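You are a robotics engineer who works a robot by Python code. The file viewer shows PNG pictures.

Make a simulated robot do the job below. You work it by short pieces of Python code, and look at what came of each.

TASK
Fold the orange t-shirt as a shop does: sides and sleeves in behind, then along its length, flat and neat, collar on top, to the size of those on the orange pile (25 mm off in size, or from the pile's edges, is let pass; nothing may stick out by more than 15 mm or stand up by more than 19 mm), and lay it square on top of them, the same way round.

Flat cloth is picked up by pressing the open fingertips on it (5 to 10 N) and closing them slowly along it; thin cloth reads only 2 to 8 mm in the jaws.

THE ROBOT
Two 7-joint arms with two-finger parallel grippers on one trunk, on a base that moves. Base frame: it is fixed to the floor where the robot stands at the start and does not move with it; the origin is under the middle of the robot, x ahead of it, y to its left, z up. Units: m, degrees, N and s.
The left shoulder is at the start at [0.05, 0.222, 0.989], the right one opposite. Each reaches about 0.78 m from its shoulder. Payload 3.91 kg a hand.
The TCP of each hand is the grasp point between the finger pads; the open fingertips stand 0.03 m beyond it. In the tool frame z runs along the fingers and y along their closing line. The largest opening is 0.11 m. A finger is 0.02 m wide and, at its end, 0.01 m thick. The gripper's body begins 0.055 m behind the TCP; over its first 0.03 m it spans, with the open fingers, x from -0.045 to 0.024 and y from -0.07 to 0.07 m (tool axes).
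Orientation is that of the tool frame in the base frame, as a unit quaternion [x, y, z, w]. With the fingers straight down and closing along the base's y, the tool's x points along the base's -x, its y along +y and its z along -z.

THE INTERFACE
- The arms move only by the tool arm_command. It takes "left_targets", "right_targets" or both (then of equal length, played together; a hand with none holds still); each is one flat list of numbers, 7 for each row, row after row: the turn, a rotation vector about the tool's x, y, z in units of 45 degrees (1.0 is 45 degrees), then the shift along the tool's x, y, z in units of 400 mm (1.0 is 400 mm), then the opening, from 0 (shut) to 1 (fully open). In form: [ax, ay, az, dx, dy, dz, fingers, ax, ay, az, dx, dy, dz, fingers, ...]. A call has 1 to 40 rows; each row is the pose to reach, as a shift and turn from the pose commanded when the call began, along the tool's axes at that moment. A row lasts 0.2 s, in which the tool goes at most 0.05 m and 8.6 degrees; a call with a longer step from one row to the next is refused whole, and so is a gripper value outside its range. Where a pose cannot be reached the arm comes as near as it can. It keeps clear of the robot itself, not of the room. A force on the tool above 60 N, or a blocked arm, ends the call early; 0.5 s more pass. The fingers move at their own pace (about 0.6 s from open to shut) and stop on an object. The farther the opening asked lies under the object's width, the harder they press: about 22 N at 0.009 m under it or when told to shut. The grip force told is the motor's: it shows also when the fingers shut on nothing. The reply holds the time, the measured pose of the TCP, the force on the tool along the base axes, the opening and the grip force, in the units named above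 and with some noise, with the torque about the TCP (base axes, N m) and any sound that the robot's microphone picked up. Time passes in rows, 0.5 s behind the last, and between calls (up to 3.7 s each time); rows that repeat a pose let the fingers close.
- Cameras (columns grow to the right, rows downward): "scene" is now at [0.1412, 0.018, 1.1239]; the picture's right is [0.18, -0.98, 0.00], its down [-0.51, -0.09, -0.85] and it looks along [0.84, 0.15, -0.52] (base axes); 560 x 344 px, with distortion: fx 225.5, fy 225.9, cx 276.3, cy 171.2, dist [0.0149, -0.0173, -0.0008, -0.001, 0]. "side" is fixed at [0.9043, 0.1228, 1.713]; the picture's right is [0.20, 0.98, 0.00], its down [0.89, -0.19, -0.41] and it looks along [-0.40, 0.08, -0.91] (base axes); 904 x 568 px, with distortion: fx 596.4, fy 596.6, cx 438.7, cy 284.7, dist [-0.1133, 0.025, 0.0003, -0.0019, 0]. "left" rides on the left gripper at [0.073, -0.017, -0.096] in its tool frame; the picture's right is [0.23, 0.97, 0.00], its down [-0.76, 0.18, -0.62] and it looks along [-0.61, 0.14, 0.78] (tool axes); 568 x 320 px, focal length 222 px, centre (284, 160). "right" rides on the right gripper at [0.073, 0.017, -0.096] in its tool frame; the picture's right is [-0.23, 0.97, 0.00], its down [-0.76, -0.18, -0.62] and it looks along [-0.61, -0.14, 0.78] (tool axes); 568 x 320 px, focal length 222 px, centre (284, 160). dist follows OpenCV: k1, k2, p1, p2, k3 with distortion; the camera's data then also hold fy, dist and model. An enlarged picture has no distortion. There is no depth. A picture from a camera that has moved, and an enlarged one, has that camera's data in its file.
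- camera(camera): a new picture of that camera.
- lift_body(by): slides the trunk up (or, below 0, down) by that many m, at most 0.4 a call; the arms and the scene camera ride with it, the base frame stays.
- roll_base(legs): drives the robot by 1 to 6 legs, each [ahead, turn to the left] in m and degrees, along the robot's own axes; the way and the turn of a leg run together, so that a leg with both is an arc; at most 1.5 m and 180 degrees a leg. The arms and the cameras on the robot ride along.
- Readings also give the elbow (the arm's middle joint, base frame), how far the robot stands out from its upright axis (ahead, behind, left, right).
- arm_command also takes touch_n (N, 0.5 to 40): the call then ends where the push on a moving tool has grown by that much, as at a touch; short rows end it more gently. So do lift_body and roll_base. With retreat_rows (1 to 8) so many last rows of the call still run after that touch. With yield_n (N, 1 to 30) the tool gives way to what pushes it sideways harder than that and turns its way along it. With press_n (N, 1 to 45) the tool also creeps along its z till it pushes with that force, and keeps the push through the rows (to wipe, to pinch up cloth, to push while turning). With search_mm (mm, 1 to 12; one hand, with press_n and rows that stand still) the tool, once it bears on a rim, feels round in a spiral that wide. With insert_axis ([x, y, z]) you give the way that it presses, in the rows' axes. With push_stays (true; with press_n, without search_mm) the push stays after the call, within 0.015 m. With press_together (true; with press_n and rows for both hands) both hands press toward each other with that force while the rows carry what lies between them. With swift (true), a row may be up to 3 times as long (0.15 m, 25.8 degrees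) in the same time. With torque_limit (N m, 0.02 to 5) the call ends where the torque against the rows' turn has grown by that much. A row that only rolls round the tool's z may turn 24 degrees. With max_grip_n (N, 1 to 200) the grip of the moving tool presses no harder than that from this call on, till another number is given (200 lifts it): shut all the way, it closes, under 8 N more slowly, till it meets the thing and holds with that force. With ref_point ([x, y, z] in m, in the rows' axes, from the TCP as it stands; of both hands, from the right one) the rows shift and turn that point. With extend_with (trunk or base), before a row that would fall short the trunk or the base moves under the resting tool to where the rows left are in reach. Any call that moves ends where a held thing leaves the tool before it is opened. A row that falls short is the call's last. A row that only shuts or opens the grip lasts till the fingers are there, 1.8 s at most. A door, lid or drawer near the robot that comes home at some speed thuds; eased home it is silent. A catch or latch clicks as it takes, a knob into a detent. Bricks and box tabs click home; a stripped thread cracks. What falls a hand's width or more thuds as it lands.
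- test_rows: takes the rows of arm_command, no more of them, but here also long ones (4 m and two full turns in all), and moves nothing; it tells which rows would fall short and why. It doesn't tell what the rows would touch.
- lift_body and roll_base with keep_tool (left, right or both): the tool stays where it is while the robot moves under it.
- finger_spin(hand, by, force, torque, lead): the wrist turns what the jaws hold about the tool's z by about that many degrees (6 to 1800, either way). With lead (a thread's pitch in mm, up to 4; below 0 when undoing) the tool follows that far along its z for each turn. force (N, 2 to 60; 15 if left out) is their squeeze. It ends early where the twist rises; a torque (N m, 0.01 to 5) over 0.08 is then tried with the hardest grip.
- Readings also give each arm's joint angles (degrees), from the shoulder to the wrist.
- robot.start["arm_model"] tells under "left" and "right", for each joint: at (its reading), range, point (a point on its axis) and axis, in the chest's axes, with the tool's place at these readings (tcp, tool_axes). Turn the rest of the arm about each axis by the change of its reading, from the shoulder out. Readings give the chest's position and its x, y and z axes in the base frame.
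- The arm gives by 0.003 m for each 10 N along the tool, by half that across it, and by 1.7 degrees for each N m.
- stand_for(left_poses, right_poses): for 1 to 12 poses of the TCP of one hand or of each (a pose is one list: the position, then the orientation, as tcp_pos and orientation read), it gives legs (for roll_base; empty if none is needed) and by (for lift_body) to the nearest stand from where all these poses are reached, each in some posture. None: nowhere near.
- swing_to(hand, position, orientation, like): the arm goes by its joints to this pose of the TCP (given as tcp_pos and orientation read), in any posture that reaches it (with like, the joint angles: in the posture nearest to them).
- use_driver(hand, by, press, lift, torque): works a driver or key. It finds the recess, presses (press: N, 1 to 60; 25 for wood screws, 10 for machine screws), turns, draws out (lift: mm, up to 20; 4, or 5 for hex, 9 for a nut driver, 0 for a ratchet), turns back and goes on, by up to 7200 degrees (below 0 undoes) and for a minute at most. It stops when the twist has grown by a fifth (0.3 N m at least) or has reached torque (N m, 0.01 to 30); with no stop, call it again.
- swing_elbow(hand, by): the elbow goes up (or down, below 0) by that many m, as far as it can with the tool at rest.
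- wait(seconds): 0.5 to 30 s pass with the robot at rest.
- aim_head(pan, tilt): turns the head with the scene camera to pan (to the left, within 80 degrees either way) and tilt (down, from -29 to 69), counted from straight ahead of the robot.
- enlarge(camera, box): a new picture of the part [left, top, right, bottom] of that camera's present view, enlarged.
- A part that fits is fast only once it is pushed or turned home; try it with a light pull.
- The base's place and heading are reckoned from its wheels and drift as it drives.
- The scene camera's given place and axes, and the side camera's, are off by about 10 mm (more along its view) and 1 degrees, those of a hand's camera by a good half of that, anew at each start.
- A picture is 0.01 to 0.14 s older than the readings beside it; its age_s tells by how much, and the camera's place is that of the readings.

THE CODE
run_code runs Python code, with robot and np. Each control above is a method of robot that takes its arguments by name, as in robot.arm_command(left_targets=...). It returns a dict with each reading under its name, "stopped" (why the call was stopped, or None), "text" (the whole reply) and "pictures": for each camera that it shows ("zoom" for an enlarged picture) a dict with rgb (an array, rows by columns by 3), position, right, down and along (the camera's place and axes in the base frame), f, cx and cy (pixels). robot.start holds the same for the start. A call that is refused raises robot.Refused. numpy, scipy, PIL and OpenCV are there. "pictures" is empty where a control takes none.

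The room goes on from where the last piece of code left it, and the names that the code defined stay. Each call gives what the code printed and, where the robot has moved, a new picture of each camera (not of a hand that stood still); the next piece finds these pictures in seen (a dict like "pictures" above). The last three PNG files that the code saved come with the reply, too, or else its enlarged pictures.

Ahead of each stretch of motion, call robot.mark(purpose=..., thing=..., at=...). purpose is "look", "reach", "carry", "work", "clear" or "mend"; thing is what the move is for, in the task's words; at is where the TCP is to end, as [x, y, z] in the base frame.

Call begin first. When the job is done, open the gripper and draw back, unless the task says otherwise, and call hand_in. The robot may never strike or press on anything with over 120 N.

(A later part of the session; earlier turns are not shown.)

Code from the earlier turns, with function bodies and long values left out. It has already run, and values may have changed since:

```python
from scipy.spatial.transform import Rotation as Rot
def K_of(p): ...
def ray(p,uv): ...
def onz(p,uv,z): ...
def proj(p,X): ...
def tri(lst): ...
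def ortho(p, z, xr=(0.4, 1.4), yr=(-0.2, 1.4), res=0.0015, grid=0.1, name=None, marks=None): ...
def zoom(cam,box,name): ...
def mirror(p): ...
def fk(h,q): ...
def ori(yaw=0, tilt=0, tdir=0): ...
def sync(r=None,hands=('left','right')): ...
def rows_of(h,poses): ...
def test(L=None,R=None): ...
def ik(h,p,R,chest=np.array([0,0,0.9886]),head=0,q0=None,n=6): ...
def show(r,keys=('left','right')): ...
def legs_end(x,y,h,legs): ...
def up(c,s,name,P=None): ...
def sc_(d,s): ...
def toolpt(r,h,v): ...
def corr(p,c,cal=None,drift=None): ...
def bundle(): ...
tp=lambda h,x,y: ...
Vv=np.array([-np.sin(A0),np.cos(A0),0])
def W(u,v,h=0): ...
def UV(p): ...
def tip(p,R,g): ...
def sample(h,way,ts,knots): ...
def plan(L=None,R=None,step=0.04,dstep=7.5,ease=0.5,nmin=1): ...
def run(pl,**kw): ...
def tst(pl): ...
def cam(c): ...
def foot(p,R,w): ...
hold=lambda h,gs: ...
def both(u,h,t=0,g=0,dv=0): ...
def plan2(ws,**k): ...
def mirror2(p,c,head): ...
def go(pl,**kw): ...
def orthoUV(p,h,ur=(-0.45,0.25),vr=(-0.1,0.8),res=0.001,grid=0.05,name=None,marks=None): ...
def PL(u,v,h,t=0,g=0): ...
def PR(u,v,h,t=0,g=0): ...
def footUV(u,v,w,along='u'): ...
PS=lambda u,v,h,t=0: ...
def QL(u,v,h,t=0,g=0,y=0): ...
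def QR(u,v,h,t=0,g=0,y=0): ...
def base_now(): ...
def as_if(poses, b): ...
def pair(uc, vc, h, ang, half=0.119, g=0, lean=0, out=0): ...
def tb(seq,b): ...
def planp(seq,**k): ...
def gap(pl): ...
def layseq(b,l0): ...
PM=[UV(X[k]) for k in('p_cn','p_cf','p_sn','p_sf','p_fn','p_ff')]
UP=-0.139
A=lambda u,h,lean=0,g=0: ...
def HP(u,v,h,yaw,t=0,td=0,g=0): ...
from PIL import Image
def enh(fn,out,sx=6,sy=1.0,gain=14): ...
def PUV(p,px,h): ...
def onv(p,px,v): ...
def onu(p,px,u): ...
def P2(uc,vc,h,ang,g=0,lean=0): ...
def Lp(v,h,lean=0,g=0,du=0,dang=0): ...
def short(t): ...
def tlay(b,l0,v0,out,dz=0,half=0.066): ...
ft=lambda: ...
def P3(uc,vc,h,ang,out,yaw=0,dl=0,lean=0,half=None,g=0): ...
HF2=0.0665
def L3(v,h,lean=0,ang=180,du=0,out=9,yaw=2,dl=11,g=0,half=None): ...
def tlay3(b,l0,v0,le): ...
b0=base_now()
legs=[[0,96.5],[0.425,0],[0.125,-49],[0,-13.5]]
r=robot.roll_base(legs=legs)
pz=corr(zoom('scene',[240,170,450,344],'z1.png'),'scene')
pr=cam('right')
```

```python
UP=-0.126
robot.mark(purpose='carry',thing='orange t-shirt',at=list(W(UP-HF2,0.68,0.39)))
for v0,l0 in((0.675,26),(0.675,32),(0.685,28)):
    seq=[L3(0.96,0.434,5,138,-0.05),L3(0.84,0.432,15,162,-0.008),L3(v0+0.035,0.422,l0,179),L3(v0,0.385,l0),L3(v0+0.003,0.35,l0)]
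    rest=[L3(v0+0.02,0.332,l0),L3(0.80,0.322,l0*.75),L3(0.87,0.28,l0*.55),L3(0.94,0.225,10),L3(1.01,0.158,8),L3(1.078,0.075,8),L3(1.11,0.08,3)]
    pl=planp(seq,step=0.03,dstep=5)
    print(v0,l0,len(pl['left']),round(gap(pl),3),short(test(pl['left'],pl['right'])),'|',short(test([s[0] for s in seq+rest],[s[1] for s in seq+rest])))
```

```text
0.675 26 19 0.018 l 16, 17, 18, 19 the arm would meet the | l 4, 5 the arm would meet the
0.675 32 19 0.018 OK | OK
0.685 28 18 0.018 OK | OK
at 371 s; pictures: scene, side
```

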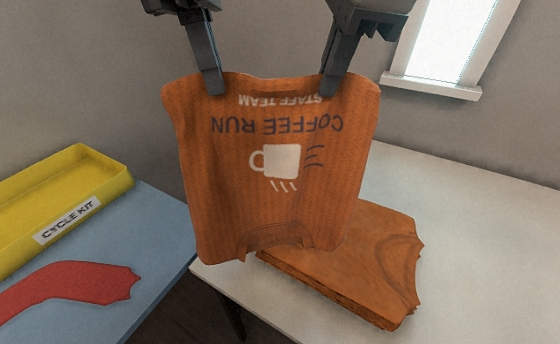

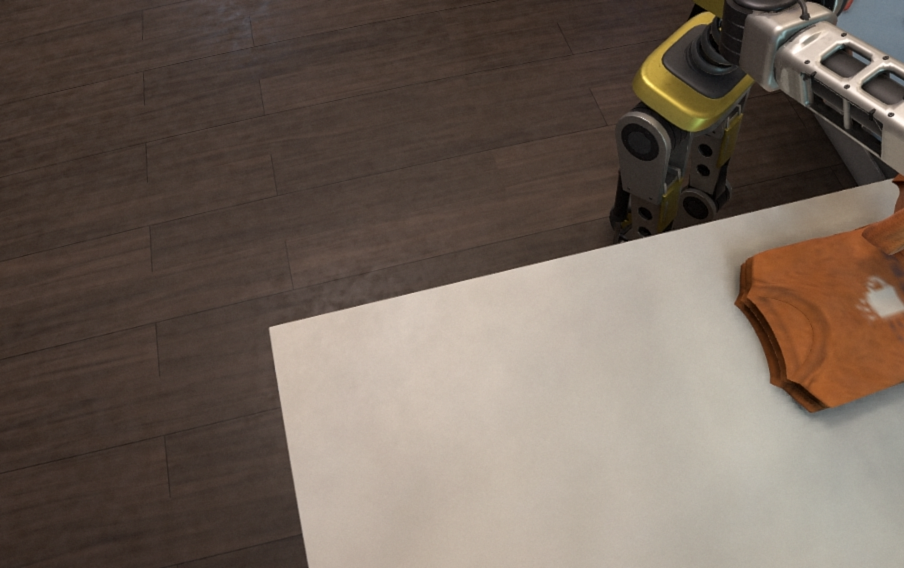

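```python
v0,l0=0.685,28
seq=[L3(0.96,0.434,5,138,-0.05),L3(0.84,0.432,15,162,-0.008),L3(v0+0.03,0.422,l0,179),L3(v0,0.39,l0),L3(v0,0.362,l0)]
r=go(planp(seq,step=0.026,dstep=4.5))
z=zoom('scene',[280,60,560,330],'a1.png')
z=zoom('side',[600,150,904,470],'a2.png')
```

```text
t 376.1 stopped: None | base [0.2888, 0.802, 31.4] chest [0.2849, 0.8, 1.2082]
  left [0.6707, 0.6607, 1.1626] F [2.2, -0.4, 1.5] w 0.0063 g 13.2 q [110.9, -23.4, -88.2, 71.7, -61.7, 51.0, 67.9]
  right [0.8137, 0.6558, 1.1672] F [-0.1, -0.1, -0.5] w 0.0056 g 14.2 q [142.9, 58.8, -135.4, 94.0, -68.0, 110.4, -126.3]
   ["left joints allow a turn about the tool's z of: [240.0, -30.0]", "right joints allow a turn about the tool's z of: [300.0, -40.0]", 'stops so far: 1']
at 376 s; pictures: scene, right, left, side, a1.png, a2.png
```

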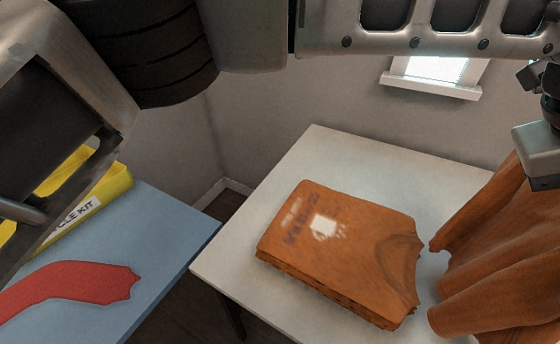

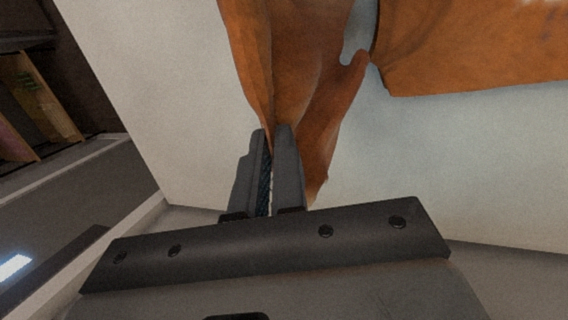

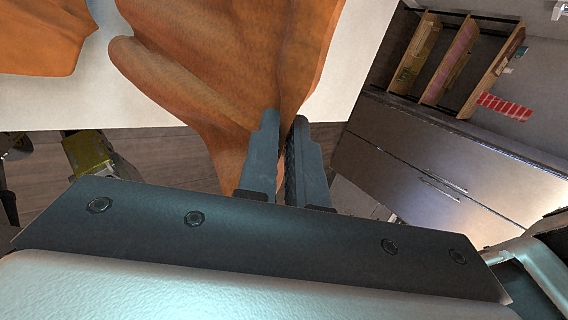

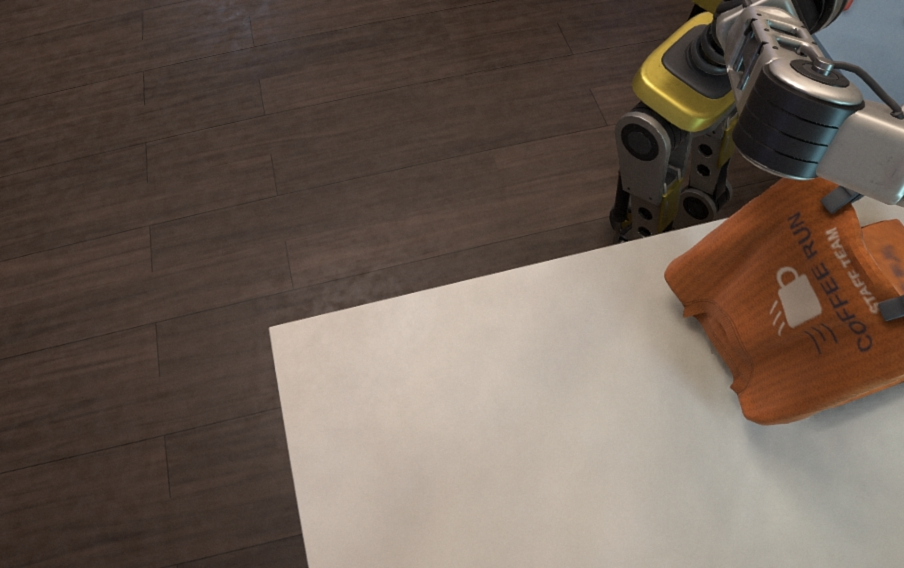

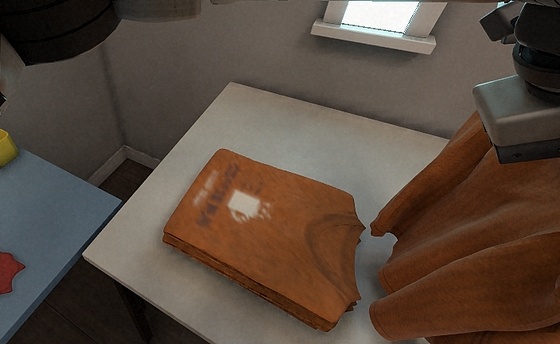

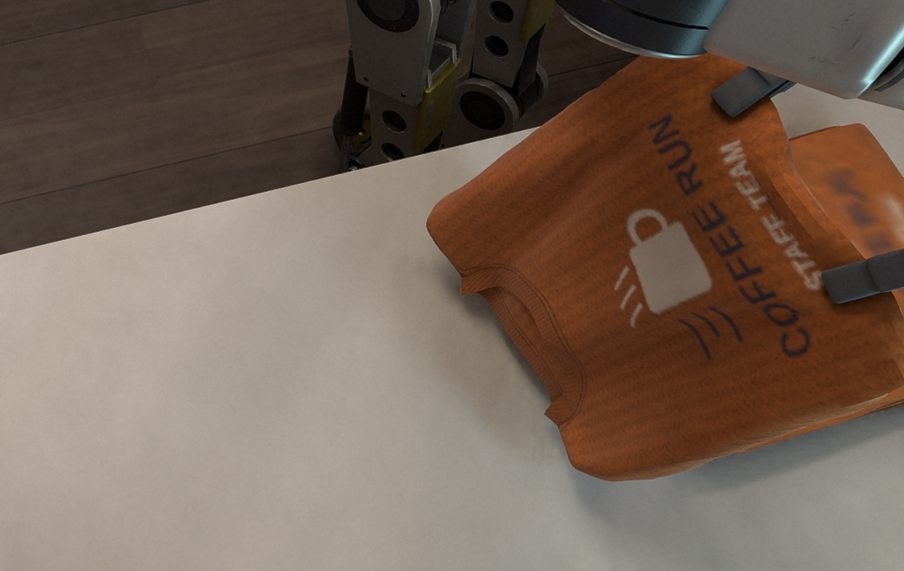

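```python
for v1,l1 in((0.745,6),(0.745,9),(0.745,12),(0.755,6)):
    seq=[L3(0.715,0.375,19,out=8,dl=12),L3(v1,0.378,l1,out=5,dl=13,half=0.0678)]
    pl=planp(seq,step=0.02,dstep=4);print(v1,l1,round(gap(pl),3),short(test(pl['left'],pl['right'])))
```

```text
0.745 6 0.023 l 4, 5, 6, 7 the arm would meet the
0.745 9 0.023 l 4, 5, 6 the arm would meet the
0.745 12 0.023 OK
0.755 6 0.023 l 4, 5, 6, 7 the arm would meet the
at 378 s; pictures: scene, side
```

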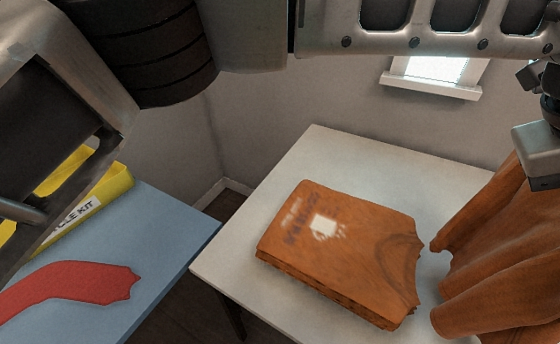

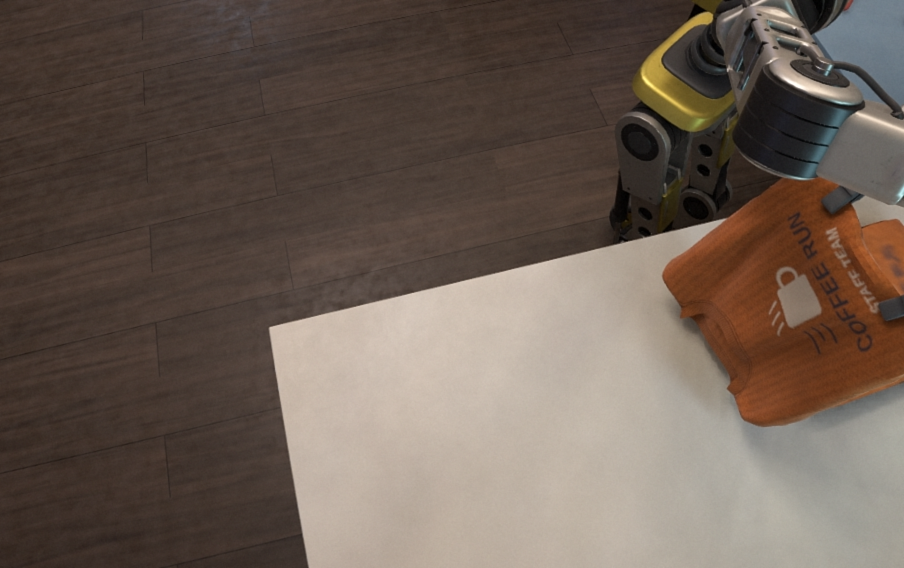

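```python
robot.mark(purpose='carry',thing='orange t-shirt',at=list(W(UP-HF2,0.755,0.405)))
seq=[L3(0.715,0.373,21,out=8,dl=12),L3(0.745,0.377,12.5,out=5,dl=13,half=0.0678)]
r=go(planp(seq,step=0.015,dstep=3))
z=zoom('scene',[300,110,560,344],'a1.png')
a=zoom('left',[60,0,340,200],'z3.png');b=zoom('right',[200,0,480,200],'z4.png')
Image.fromarray(np.hstack([a['rgb'],b['rgb']])).save('z5.png');Image.open('a1.png').save('a1b.png')
z=zoom('side',[640,170,904,470],'a2.png')
```

```text
t 379.8 stopped: None | base [0.2888, 0.802, 31.4] chest [0.2849, 0.8, 1.2082]
  left [0.6701, 0.7152, 1.1811] F [1.9, -0.3, 0.6] w 0.0063 g 12.6 q [115.8, -21.9, -86.7, 66.3, -56.8, 69.2, 61.7]
  right [0.8111, 0.7071, 1.184] F [-1.2, -0.6, -1.3] w 0.0056 g 13.9 q [142.6, 61.4, -128.0, 95.2, -62.1, 100.6, -124.2]
   ["left joints allow a turn about the tool's z of: [230.0, -40.0]", "right joints allow a turn about the tool's z of: [300.0, -50.0]", 'stops so far: 1']
at 380 s; pictures: scene, right, left, side, z5.png, a1b.png, a2.png
```

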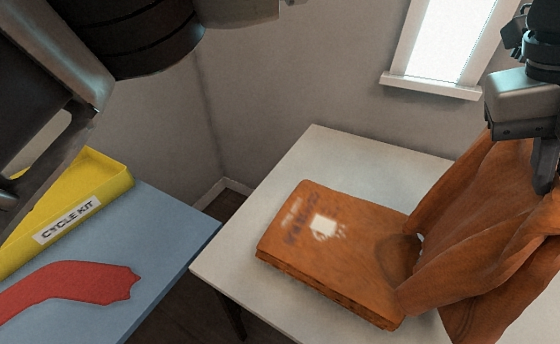

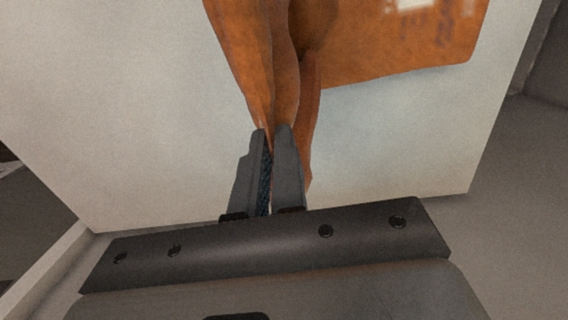

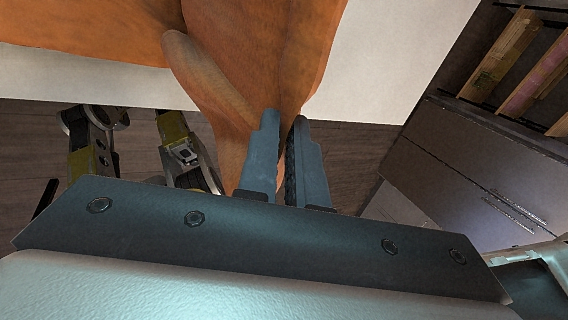

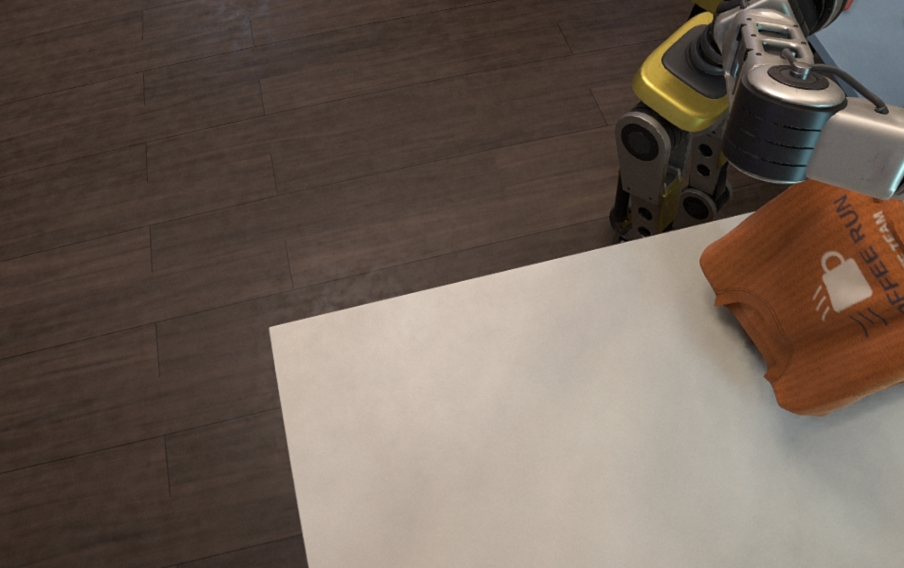

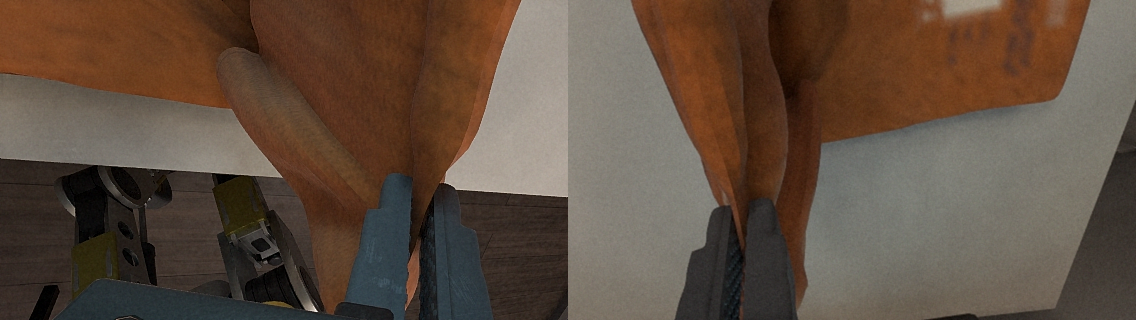

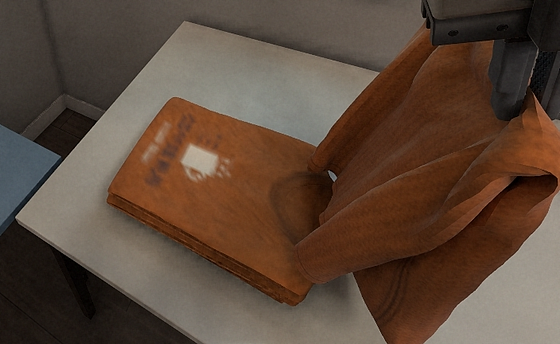

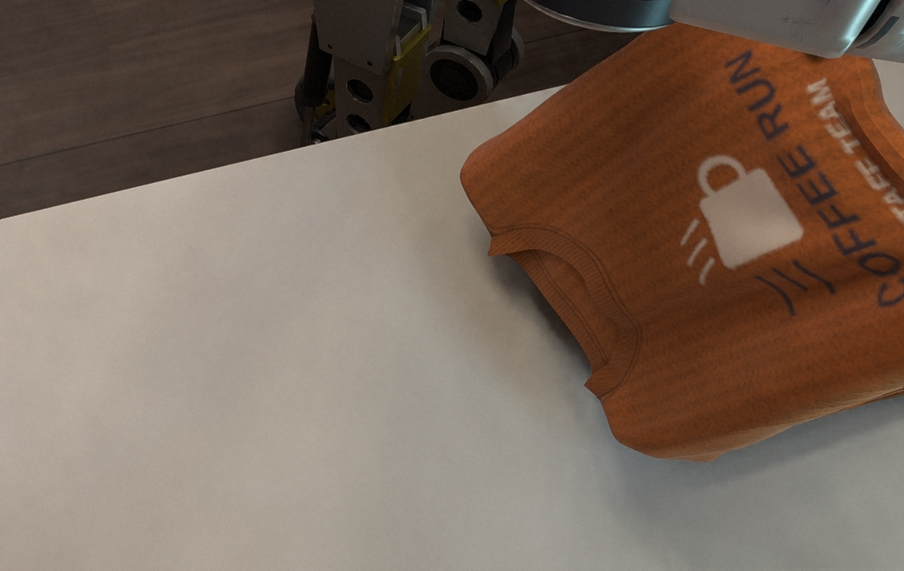

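```python
pc=cam('scene');pr=cam('right');pL=cam('left')
oa=orthoUV(pL,0.078,ur=(-0.30,0.04),vr=(0.66,0.90),res=0.0005,grid=0.02,name='a1.png')
ob=orthoUV(pr,0.078,ur=(-0.30,0.04),vr=(0.66,0.90),res=0.0005,grid=0.02,name='a2.png')
pz=corr(robot.enlarge(camera='scene',box=[370,190,480,340])['pictures']['zoom'],'scene')
oc=orthoUV(pz,0.078,ur=(-0.30,0.04),vr=(0.66,0.90),res=0.0005,grid=0.02,name='a3.png')
```

```text
at 381 s; pictures: a1.png, a2.png, a3.png
```

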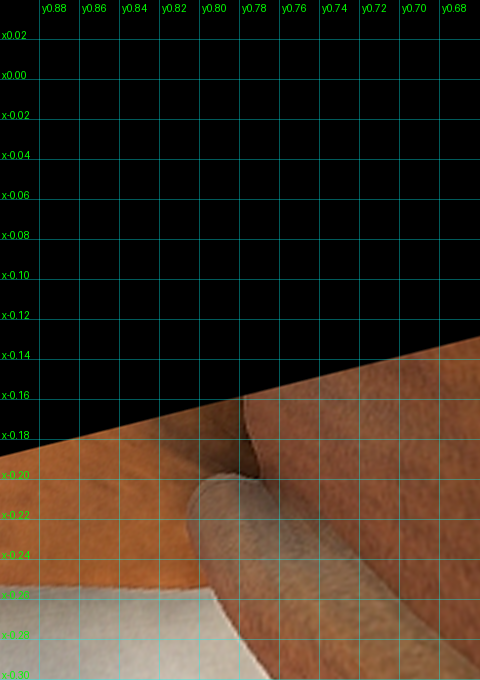

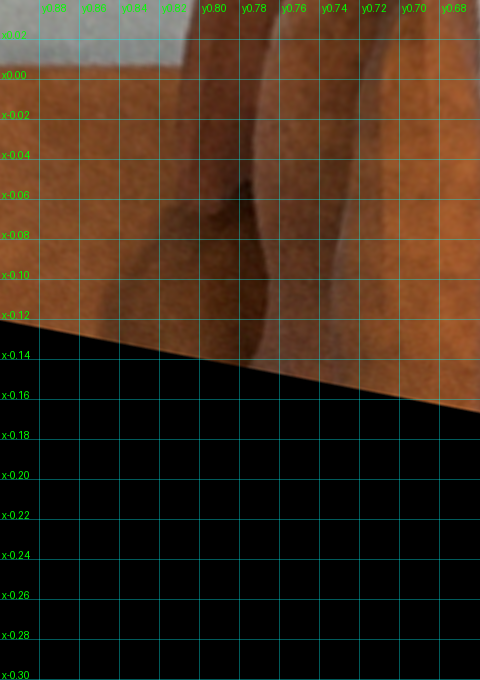

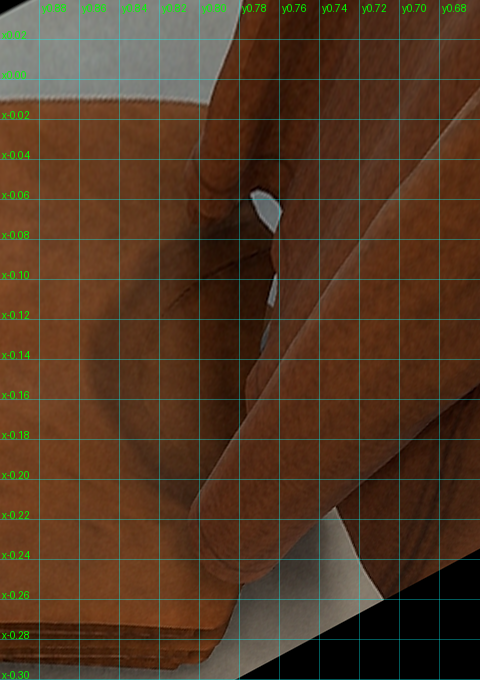

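```python
def L4(v,h,lean=12.5,du=0,th=0,out=5,dl=13,half=0.0678,g=0,yaw=2):
    c=W(UP+du,v,h);Rt=Rot.from_rotvec(np.array(Vv)*np.radians(th))   # th>0: far hand lower
    return [(c+Rt.apply(p-c),Rt*R,g) for p,R,g in L3(v,h,lean,du=du,out=out,dl=dl,half=half,g=g,yaw=yaw)]
print([np.round(UV(p),3) for p,R,g in L4(0.745,0.377,th=4)])
robot.mark(purpose='work',thing='orange t-shirt',at=list(W(UP-HF2,0.765,0.38)))
seq=[L4(0.747,0.376,13,du=0.03,th=3),L4(0.748,0.366,13,du=0.04,th=4),L4(0.75,0.351,13,du=0.036,th=4),L4(0.757,0.347,13,du=-0.004,th=4)]
pl=planp(seq,step=0.01,dstep=2);print(len(pl['left']),gap(pl))
r=go(pl)
pz=corr(zoom('scene',[360,170,490,344],'a2.png'),'scene')
oc=orthoUV(pz,0.06,ur=(-0.30,0.04),vr=(0.66,0.90),res=0.0005,grid=0.02,name='a3.png')
```

```text
[array([-0.194,  0.758,  0.409]), array([-0.054,  0.745,  0.402])]
12 0.023997429747898886
NOT RUN: left hand would fall short: row 2, 3, 4, 5, 6, 7, 8, 9 (row 2: joint 2 at its end (1 is at the shoulder); short by 0.006 m and 0.0 degrees; another posture of the arm reaches the last pose; with extend_with the robot looks for a place from which the rows are in reach)
at 381 s; pictures: scene, side, a2.png, a3.png
```

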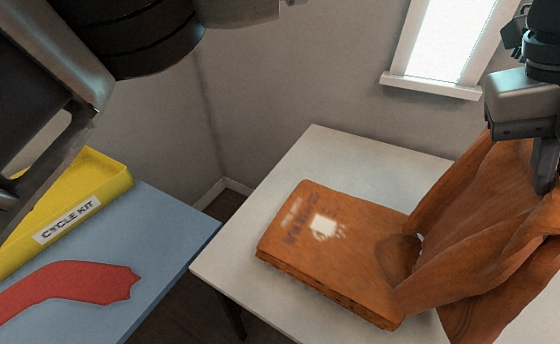

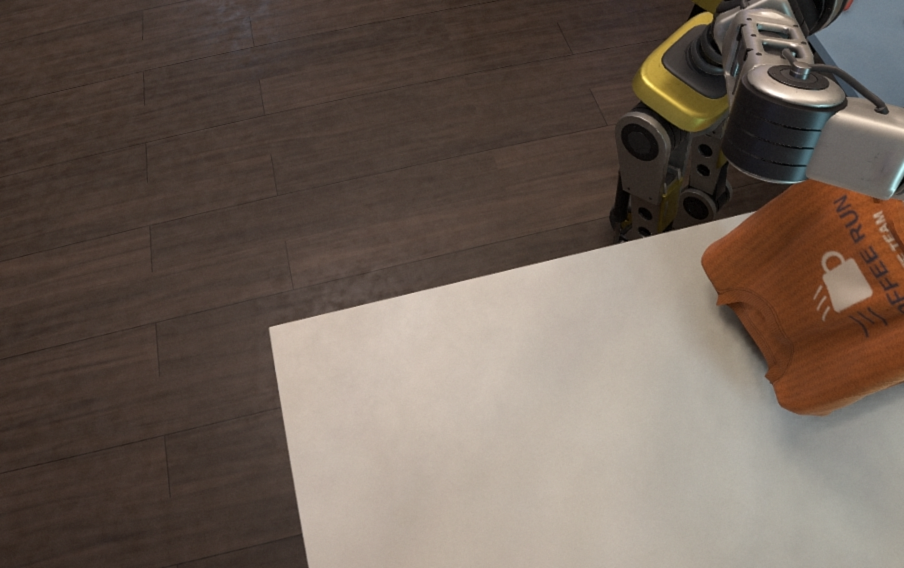

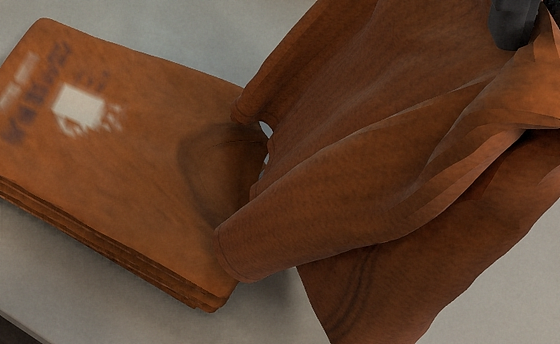

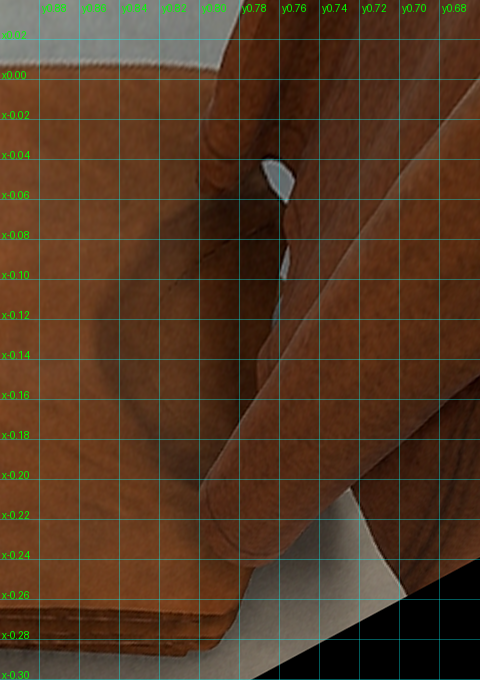

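```python
for dv,ln in((0,17),(0,20),(0.01,17),(0.015,15),(0.01,20)):
    seq=[L4(0.747+dv,0.376,ln,du=0.03,th=3),L4(0.748+dv,0.366,ln,du=0.04,th=4),L4(0.75+dv,0.351,ln,du=0.036,th=4),L4(0.757+dv,0.347,ln-3,du=-0.004,th=4)]
    pl=planp(seq,step=0.01,dstep=2);print(dv,ln,short(test(pl['left'],pl['right'])))
```

```text
0 17 l 4, 5, 6, 7, 8 joint 2 at its end 
0 20 l 7 joint 2 at its end 
0.01 17 l 6 joint 2 at its end 
0.015 15 l 6, 7 joint 2 at its end 
0.01 20 OK
at 381 s; pictures: scene, side
```

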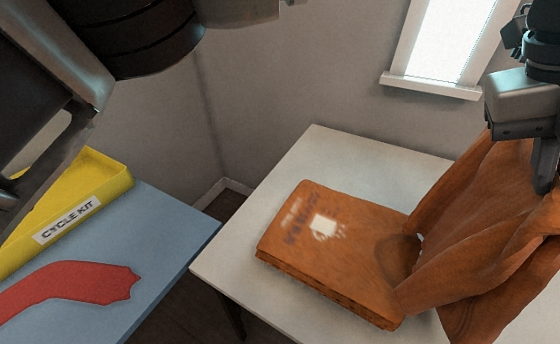

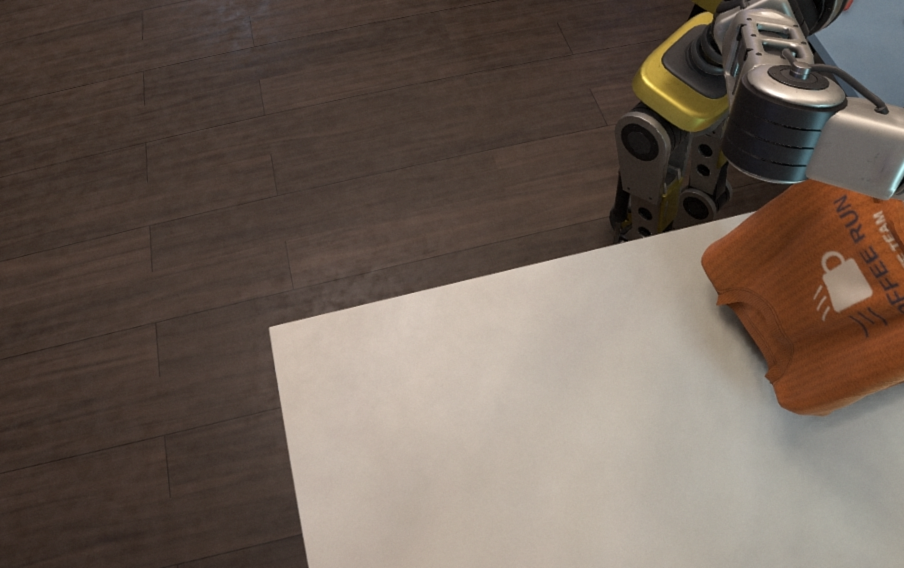

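```python
seq=[L4(0.755,0.376,15,du=0.024,th=3,dl=15),L4(0.758,0.366,15.5,du=0.033,th=4,dl=15.5),L4(0.76,0.351,15.5,du=0.03,th=4,dl=15.5),L4(0.766,0.347,13,du=-0.01,th=4,dl=13)]
pl=planp(seq,step=0.01,dstep=2);print(len(pl['left']),gap(pl))
r=go(pl)
pz=corr(zoom('scene',[360,170,490,344],'a2.png'),'scene')
oc=orthoUV(pz,0.06,ur=(-0.30,0.04),vr=(0.66,0.90),res=0.0005,grid=0.02,name='a3.png')
```

```text
12 0.02406738691657505
t 384.1 stopped: None | base [0.2889, 0.802, 31.4] chest [0.285, 0.7998, 1.2082]
  left [0.6616, 0.7363, 1.1558] F [1.3, -0.8, 1.7] w 0.0063 g 13.2 q [111.9, -17.9, -88.6, 71.5, -56.4, 68.5, 62.1]
  right [0.8027, 0.7278, 1.1484] F [-0.1, 1.1, -1.2] w 0.0056 g 13.9 q [136.0, 60.1, -126.6, 96.7, -60.9, 96.8, -121.7]
   ["left joints allow a turn about the tool's z of: [240.0, -120.0]", "right joints allow a turn about the tool's z of: [300.0, -50.0]", 'stops so far: 1']
at 384 s; pictures: scene, right, left, side, a2.png, a3.png
```

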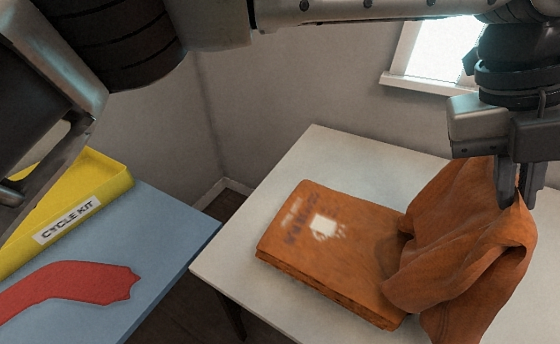

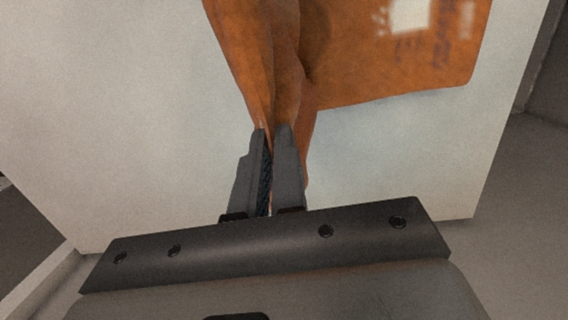

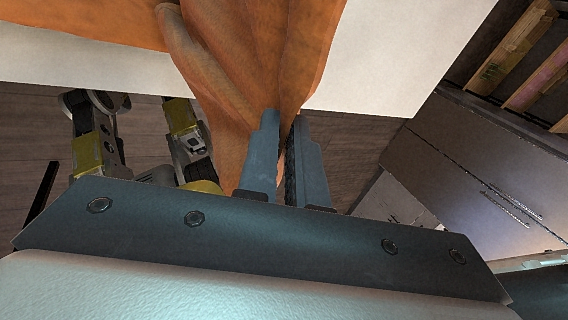

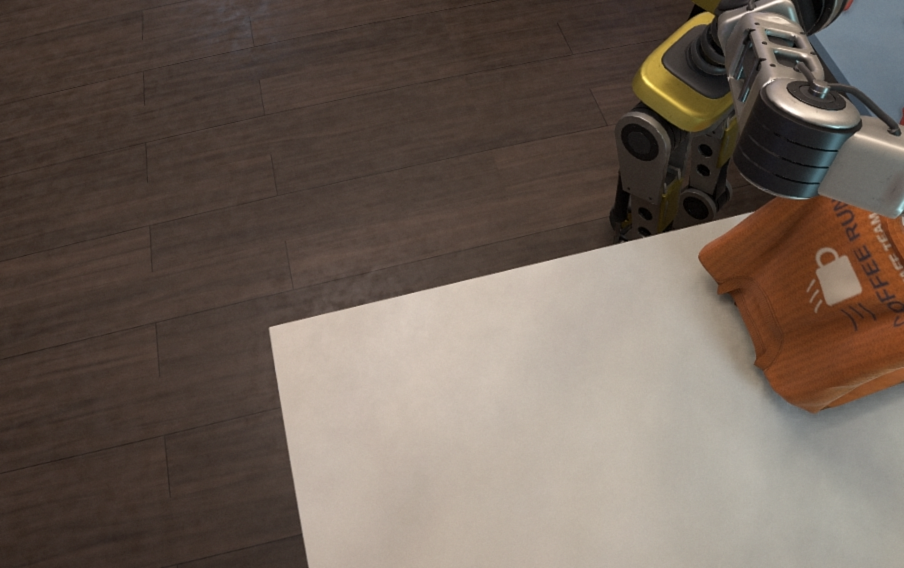

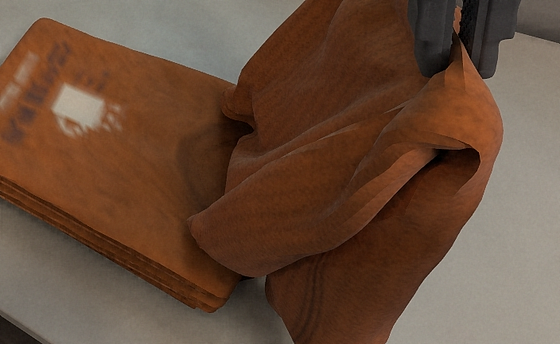

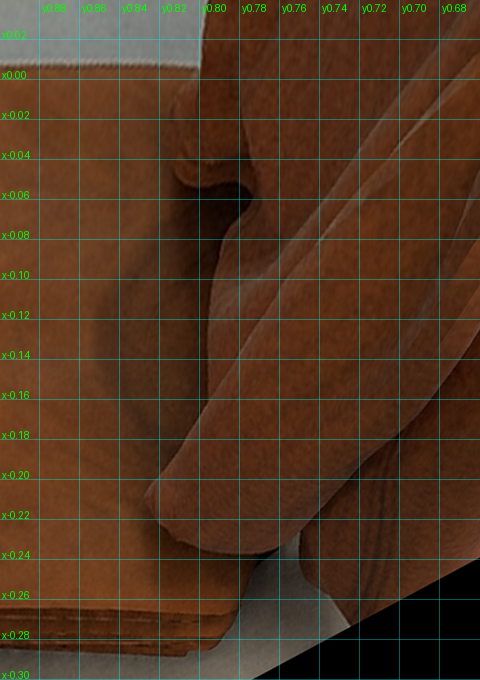

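```python
robot.mark(purpose='carry',thing='orange t-shirt',at=list(W(UP-HF2,0.955,0.255)))
seq=[L4(0.79,0.34,11,du=-0.004,th=1.5),L4(0.83,0.323,8),L4(0.89,0.28,6),L4(0.95,0.225,6,out=7,dl=12,half=0.067)]
pl=planp(seq,step=0.018,dstep=2.5);print(len(pl['left']),gap(pl))
r=go(pl)
pz=corr(zoom('scene',[250,130,490,344],'a2.png'),'scene')
pz=corr(zoom('side',[700,170,904,450],'a1.png'),'side')
oc=orthoUV(pz,0.07,ur=(-0.32,0.04),vr=(0.68,1.0),res=0.0005,grid=0.02,name='a3.png')
```

```text
14 0.024086569962356186
t 387.3 stopped: None | base [0.2888, 0.802, 31.4] chest [0.2848, 0.8001, 1.2096]
  left [0.6641, 0.9169, 1.0305] F [0.5, -1.4, 1.5] w 0.0063 g 12.9 q [103.2, 7.4, -104.7, 94.0, -72.0, 58.0, 54.9]
  right [0.8051, 0.9092, 1.0313] F [0.1, 0.0, 0.5] w 0.0056 g 13.8 q [111.3, 34.6, -121.4, 84.2, -61.2, 70.6, -113.7]
   ["left joints allow a turn about the tool's z of: [230.0, -170.0]", "right joints allow a turn about the tool's z of: [290.0, -60.0]", 'stops so far: 1']
at 387 s; pictures: scene, right, left, side, a2.png, a1.png, a3.png
```

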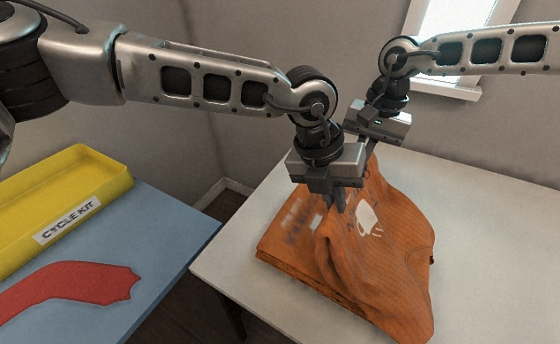

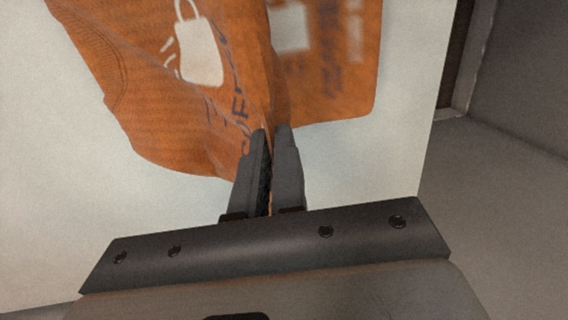

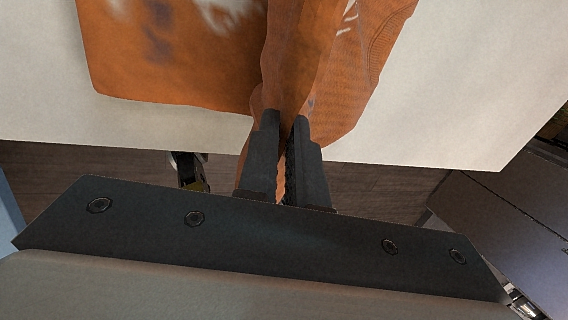

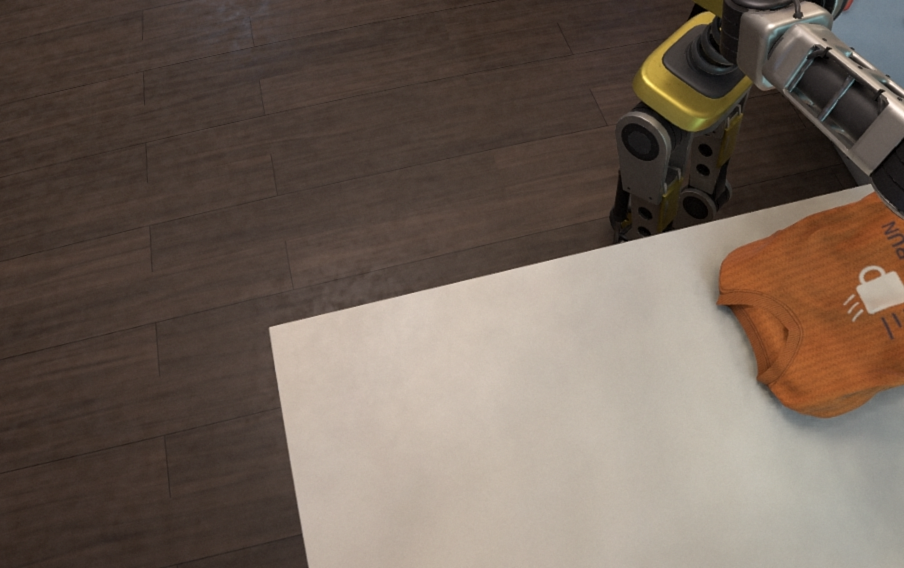

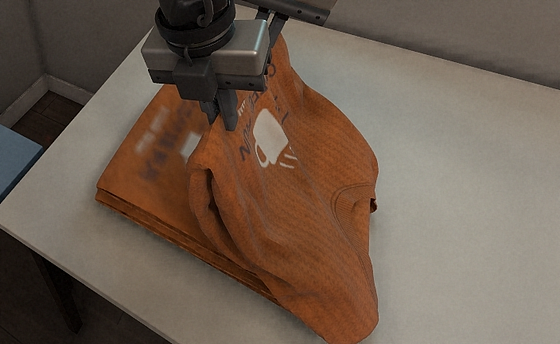

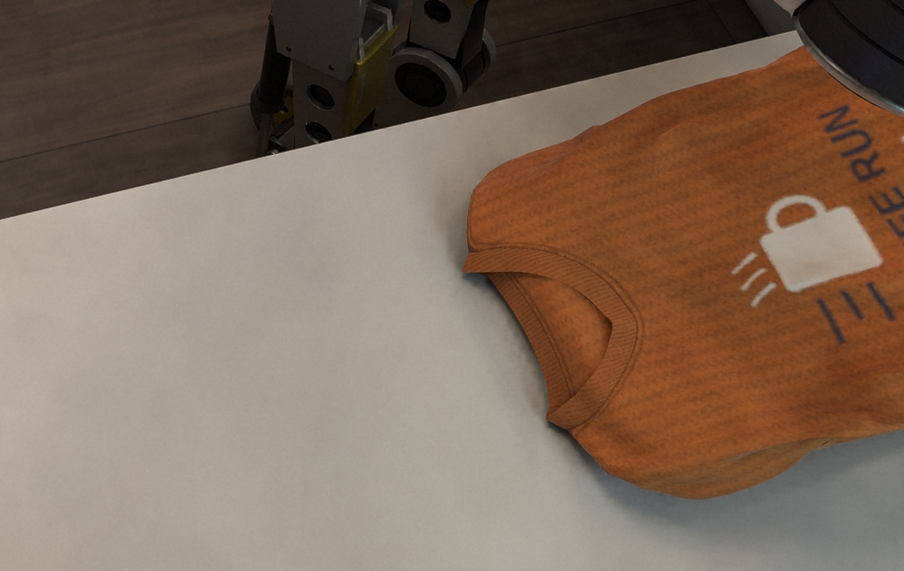

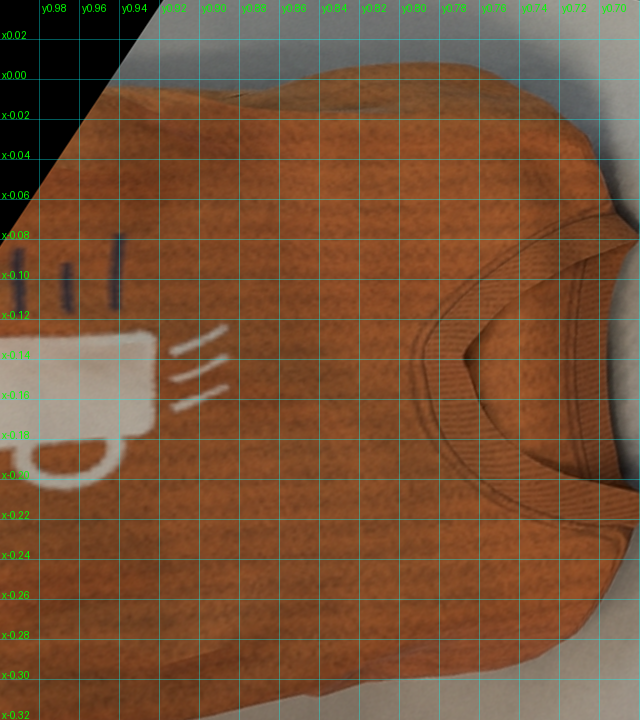

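```python
robot.mark(purpose='carry',thing='orange t-shirt',at=list(W(UP-HF2,1.082,0.108)))
seq=[L4(1.01,0.167,7,out=10,dl=10.5,half=0.066),L4(1.055,0.113,8,out=13,dl=9,half=0.0653),L4(1.078,0.082,8,out=14,dl=8,half=0.065)]
pl=planp(seq,step=0.018,dstep=2.5);print(len(pl['left']),gap(pl))
r=go(pl)
pz=corr(zoom('scene',[220,140,460,344],'a2.png'),'scene')
pz2=corr(zoom('side',[700,170,904,450],'a1.png'),'side')
oc=orthoUV(pz2,0.075,ur=(-0.32,0.04),vr=(0.68,1.0),res=0.0005,grid=0.02,name='a3.png')
```

```text
12 0.016465291598553953
NOT RUN: right hand would fall short: row 12 (row 12: the arm is stretched; short by 0.005 m and 0.0 degrees; the last pose is in reach with the trunk moved by -0.05 m; with extend_with the robot looks for a place from which the rows are in reach)
at 388 s; pictures: scene, side, a2.png, a1.png, a3.png
```

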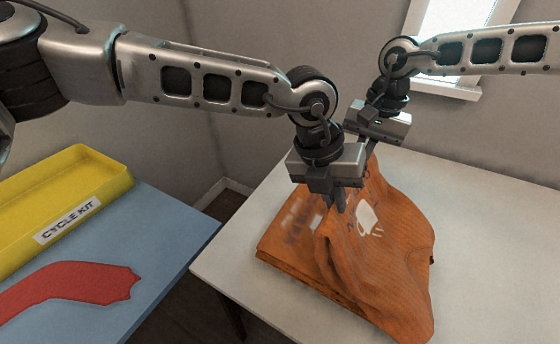

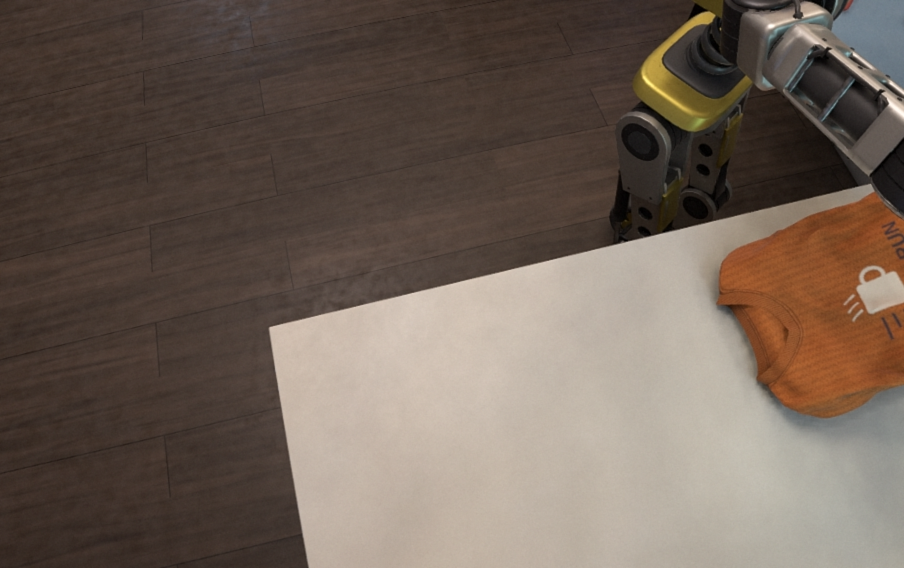

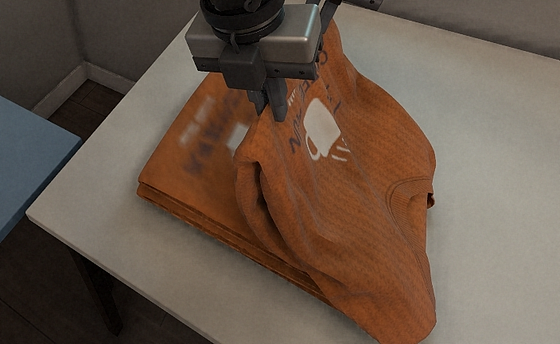

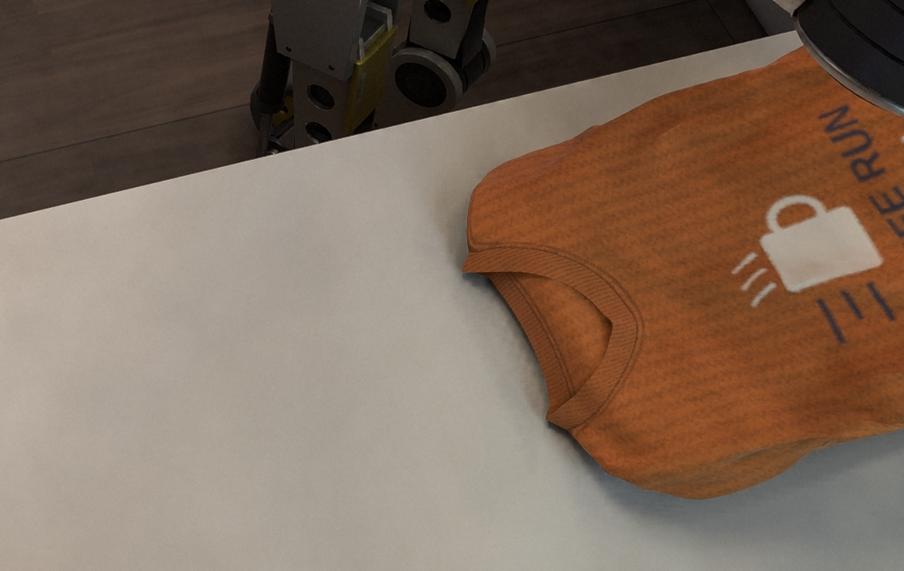

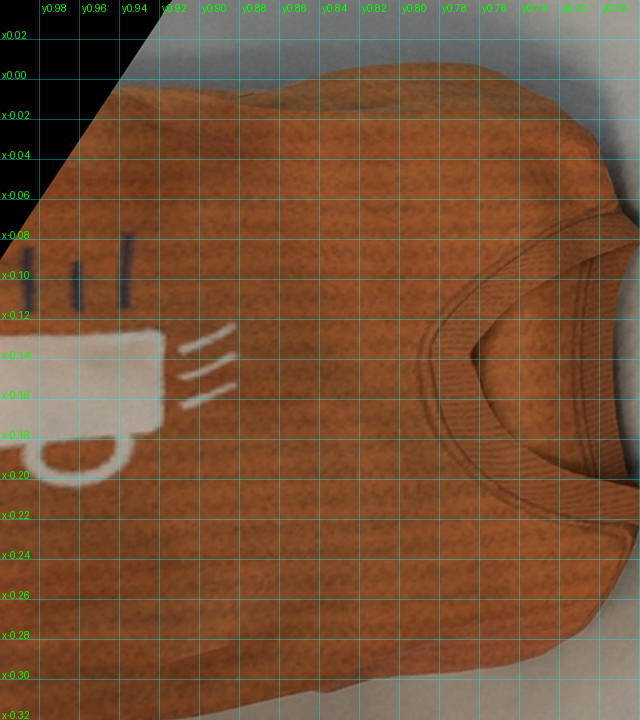

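```python
r=robot.lift_body(by=-0.10,keep_tool='both');show(r);sync(r)
pl=planp(seq,step=0.018,dstep=2.5);print(len(pl['left']),gap(pl))
r=go(pl)
pz=corr(zoom('scene',[200,110,460,330],'a2.png'),'scene')
pz2=corr(zoom('side',[700,170,904,450],'a1.png'),'side')
oc=orthoUV(pz2,0.075,ur=(-0.32,0.04),vr=(0.68,1.0),res=0.0005,grid=0.02,name='a3.png')
```

```text
t 389.6 stopped: None | base [0.2888, 0.802, 31.4] chest [0.2848, 0.7999, 1.1112]
  left [0.6642, 0.9164, 1.0314] F [1.4, -1.0, 2.2] w 0.0063 g 13.3 q [111.9, 8.2, -96.5, 90.6, -62.6, 68.5, 53.0]
  right [0.806, 0.9093, 1.0326] F [0.1, -0.7, -1.0] w 0.0056 g 13.5 q [120.5, 33.5, -118.0, 79.5, -54.8, 82.8, -115.0]
12 0.016465291598553953
t 392.5 stopped: None | base [0.2888, 0.802, 31.4] chest [0.2847, 0.7996, 1.1113]
  left [0.6584, 1.043, 0.8872] F [0.5, -3.0, 2.3] w 0.0066 g 12.7 q [98.7, 25.7, -109.6, 99.4, -82.2, 52.7, 44.3]
  right [0.8022, 1.0392, 0.8877] F [0.1, -1.3, 1.6] w 0.0056 g 14.5 q [92.9, -0.3, -116.5, 30.8, -54.1, 87.5, -125.3]
   ["left joints allow a turn about the tool's z of: [210.0, -130.0]", "right joints allow a turn about the tool's z of: [300.0, -40.0]", 'stops so far: 1']
at 393 s; pictures: scene, right, left, side, a2.png, a1.png, a3.png
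```

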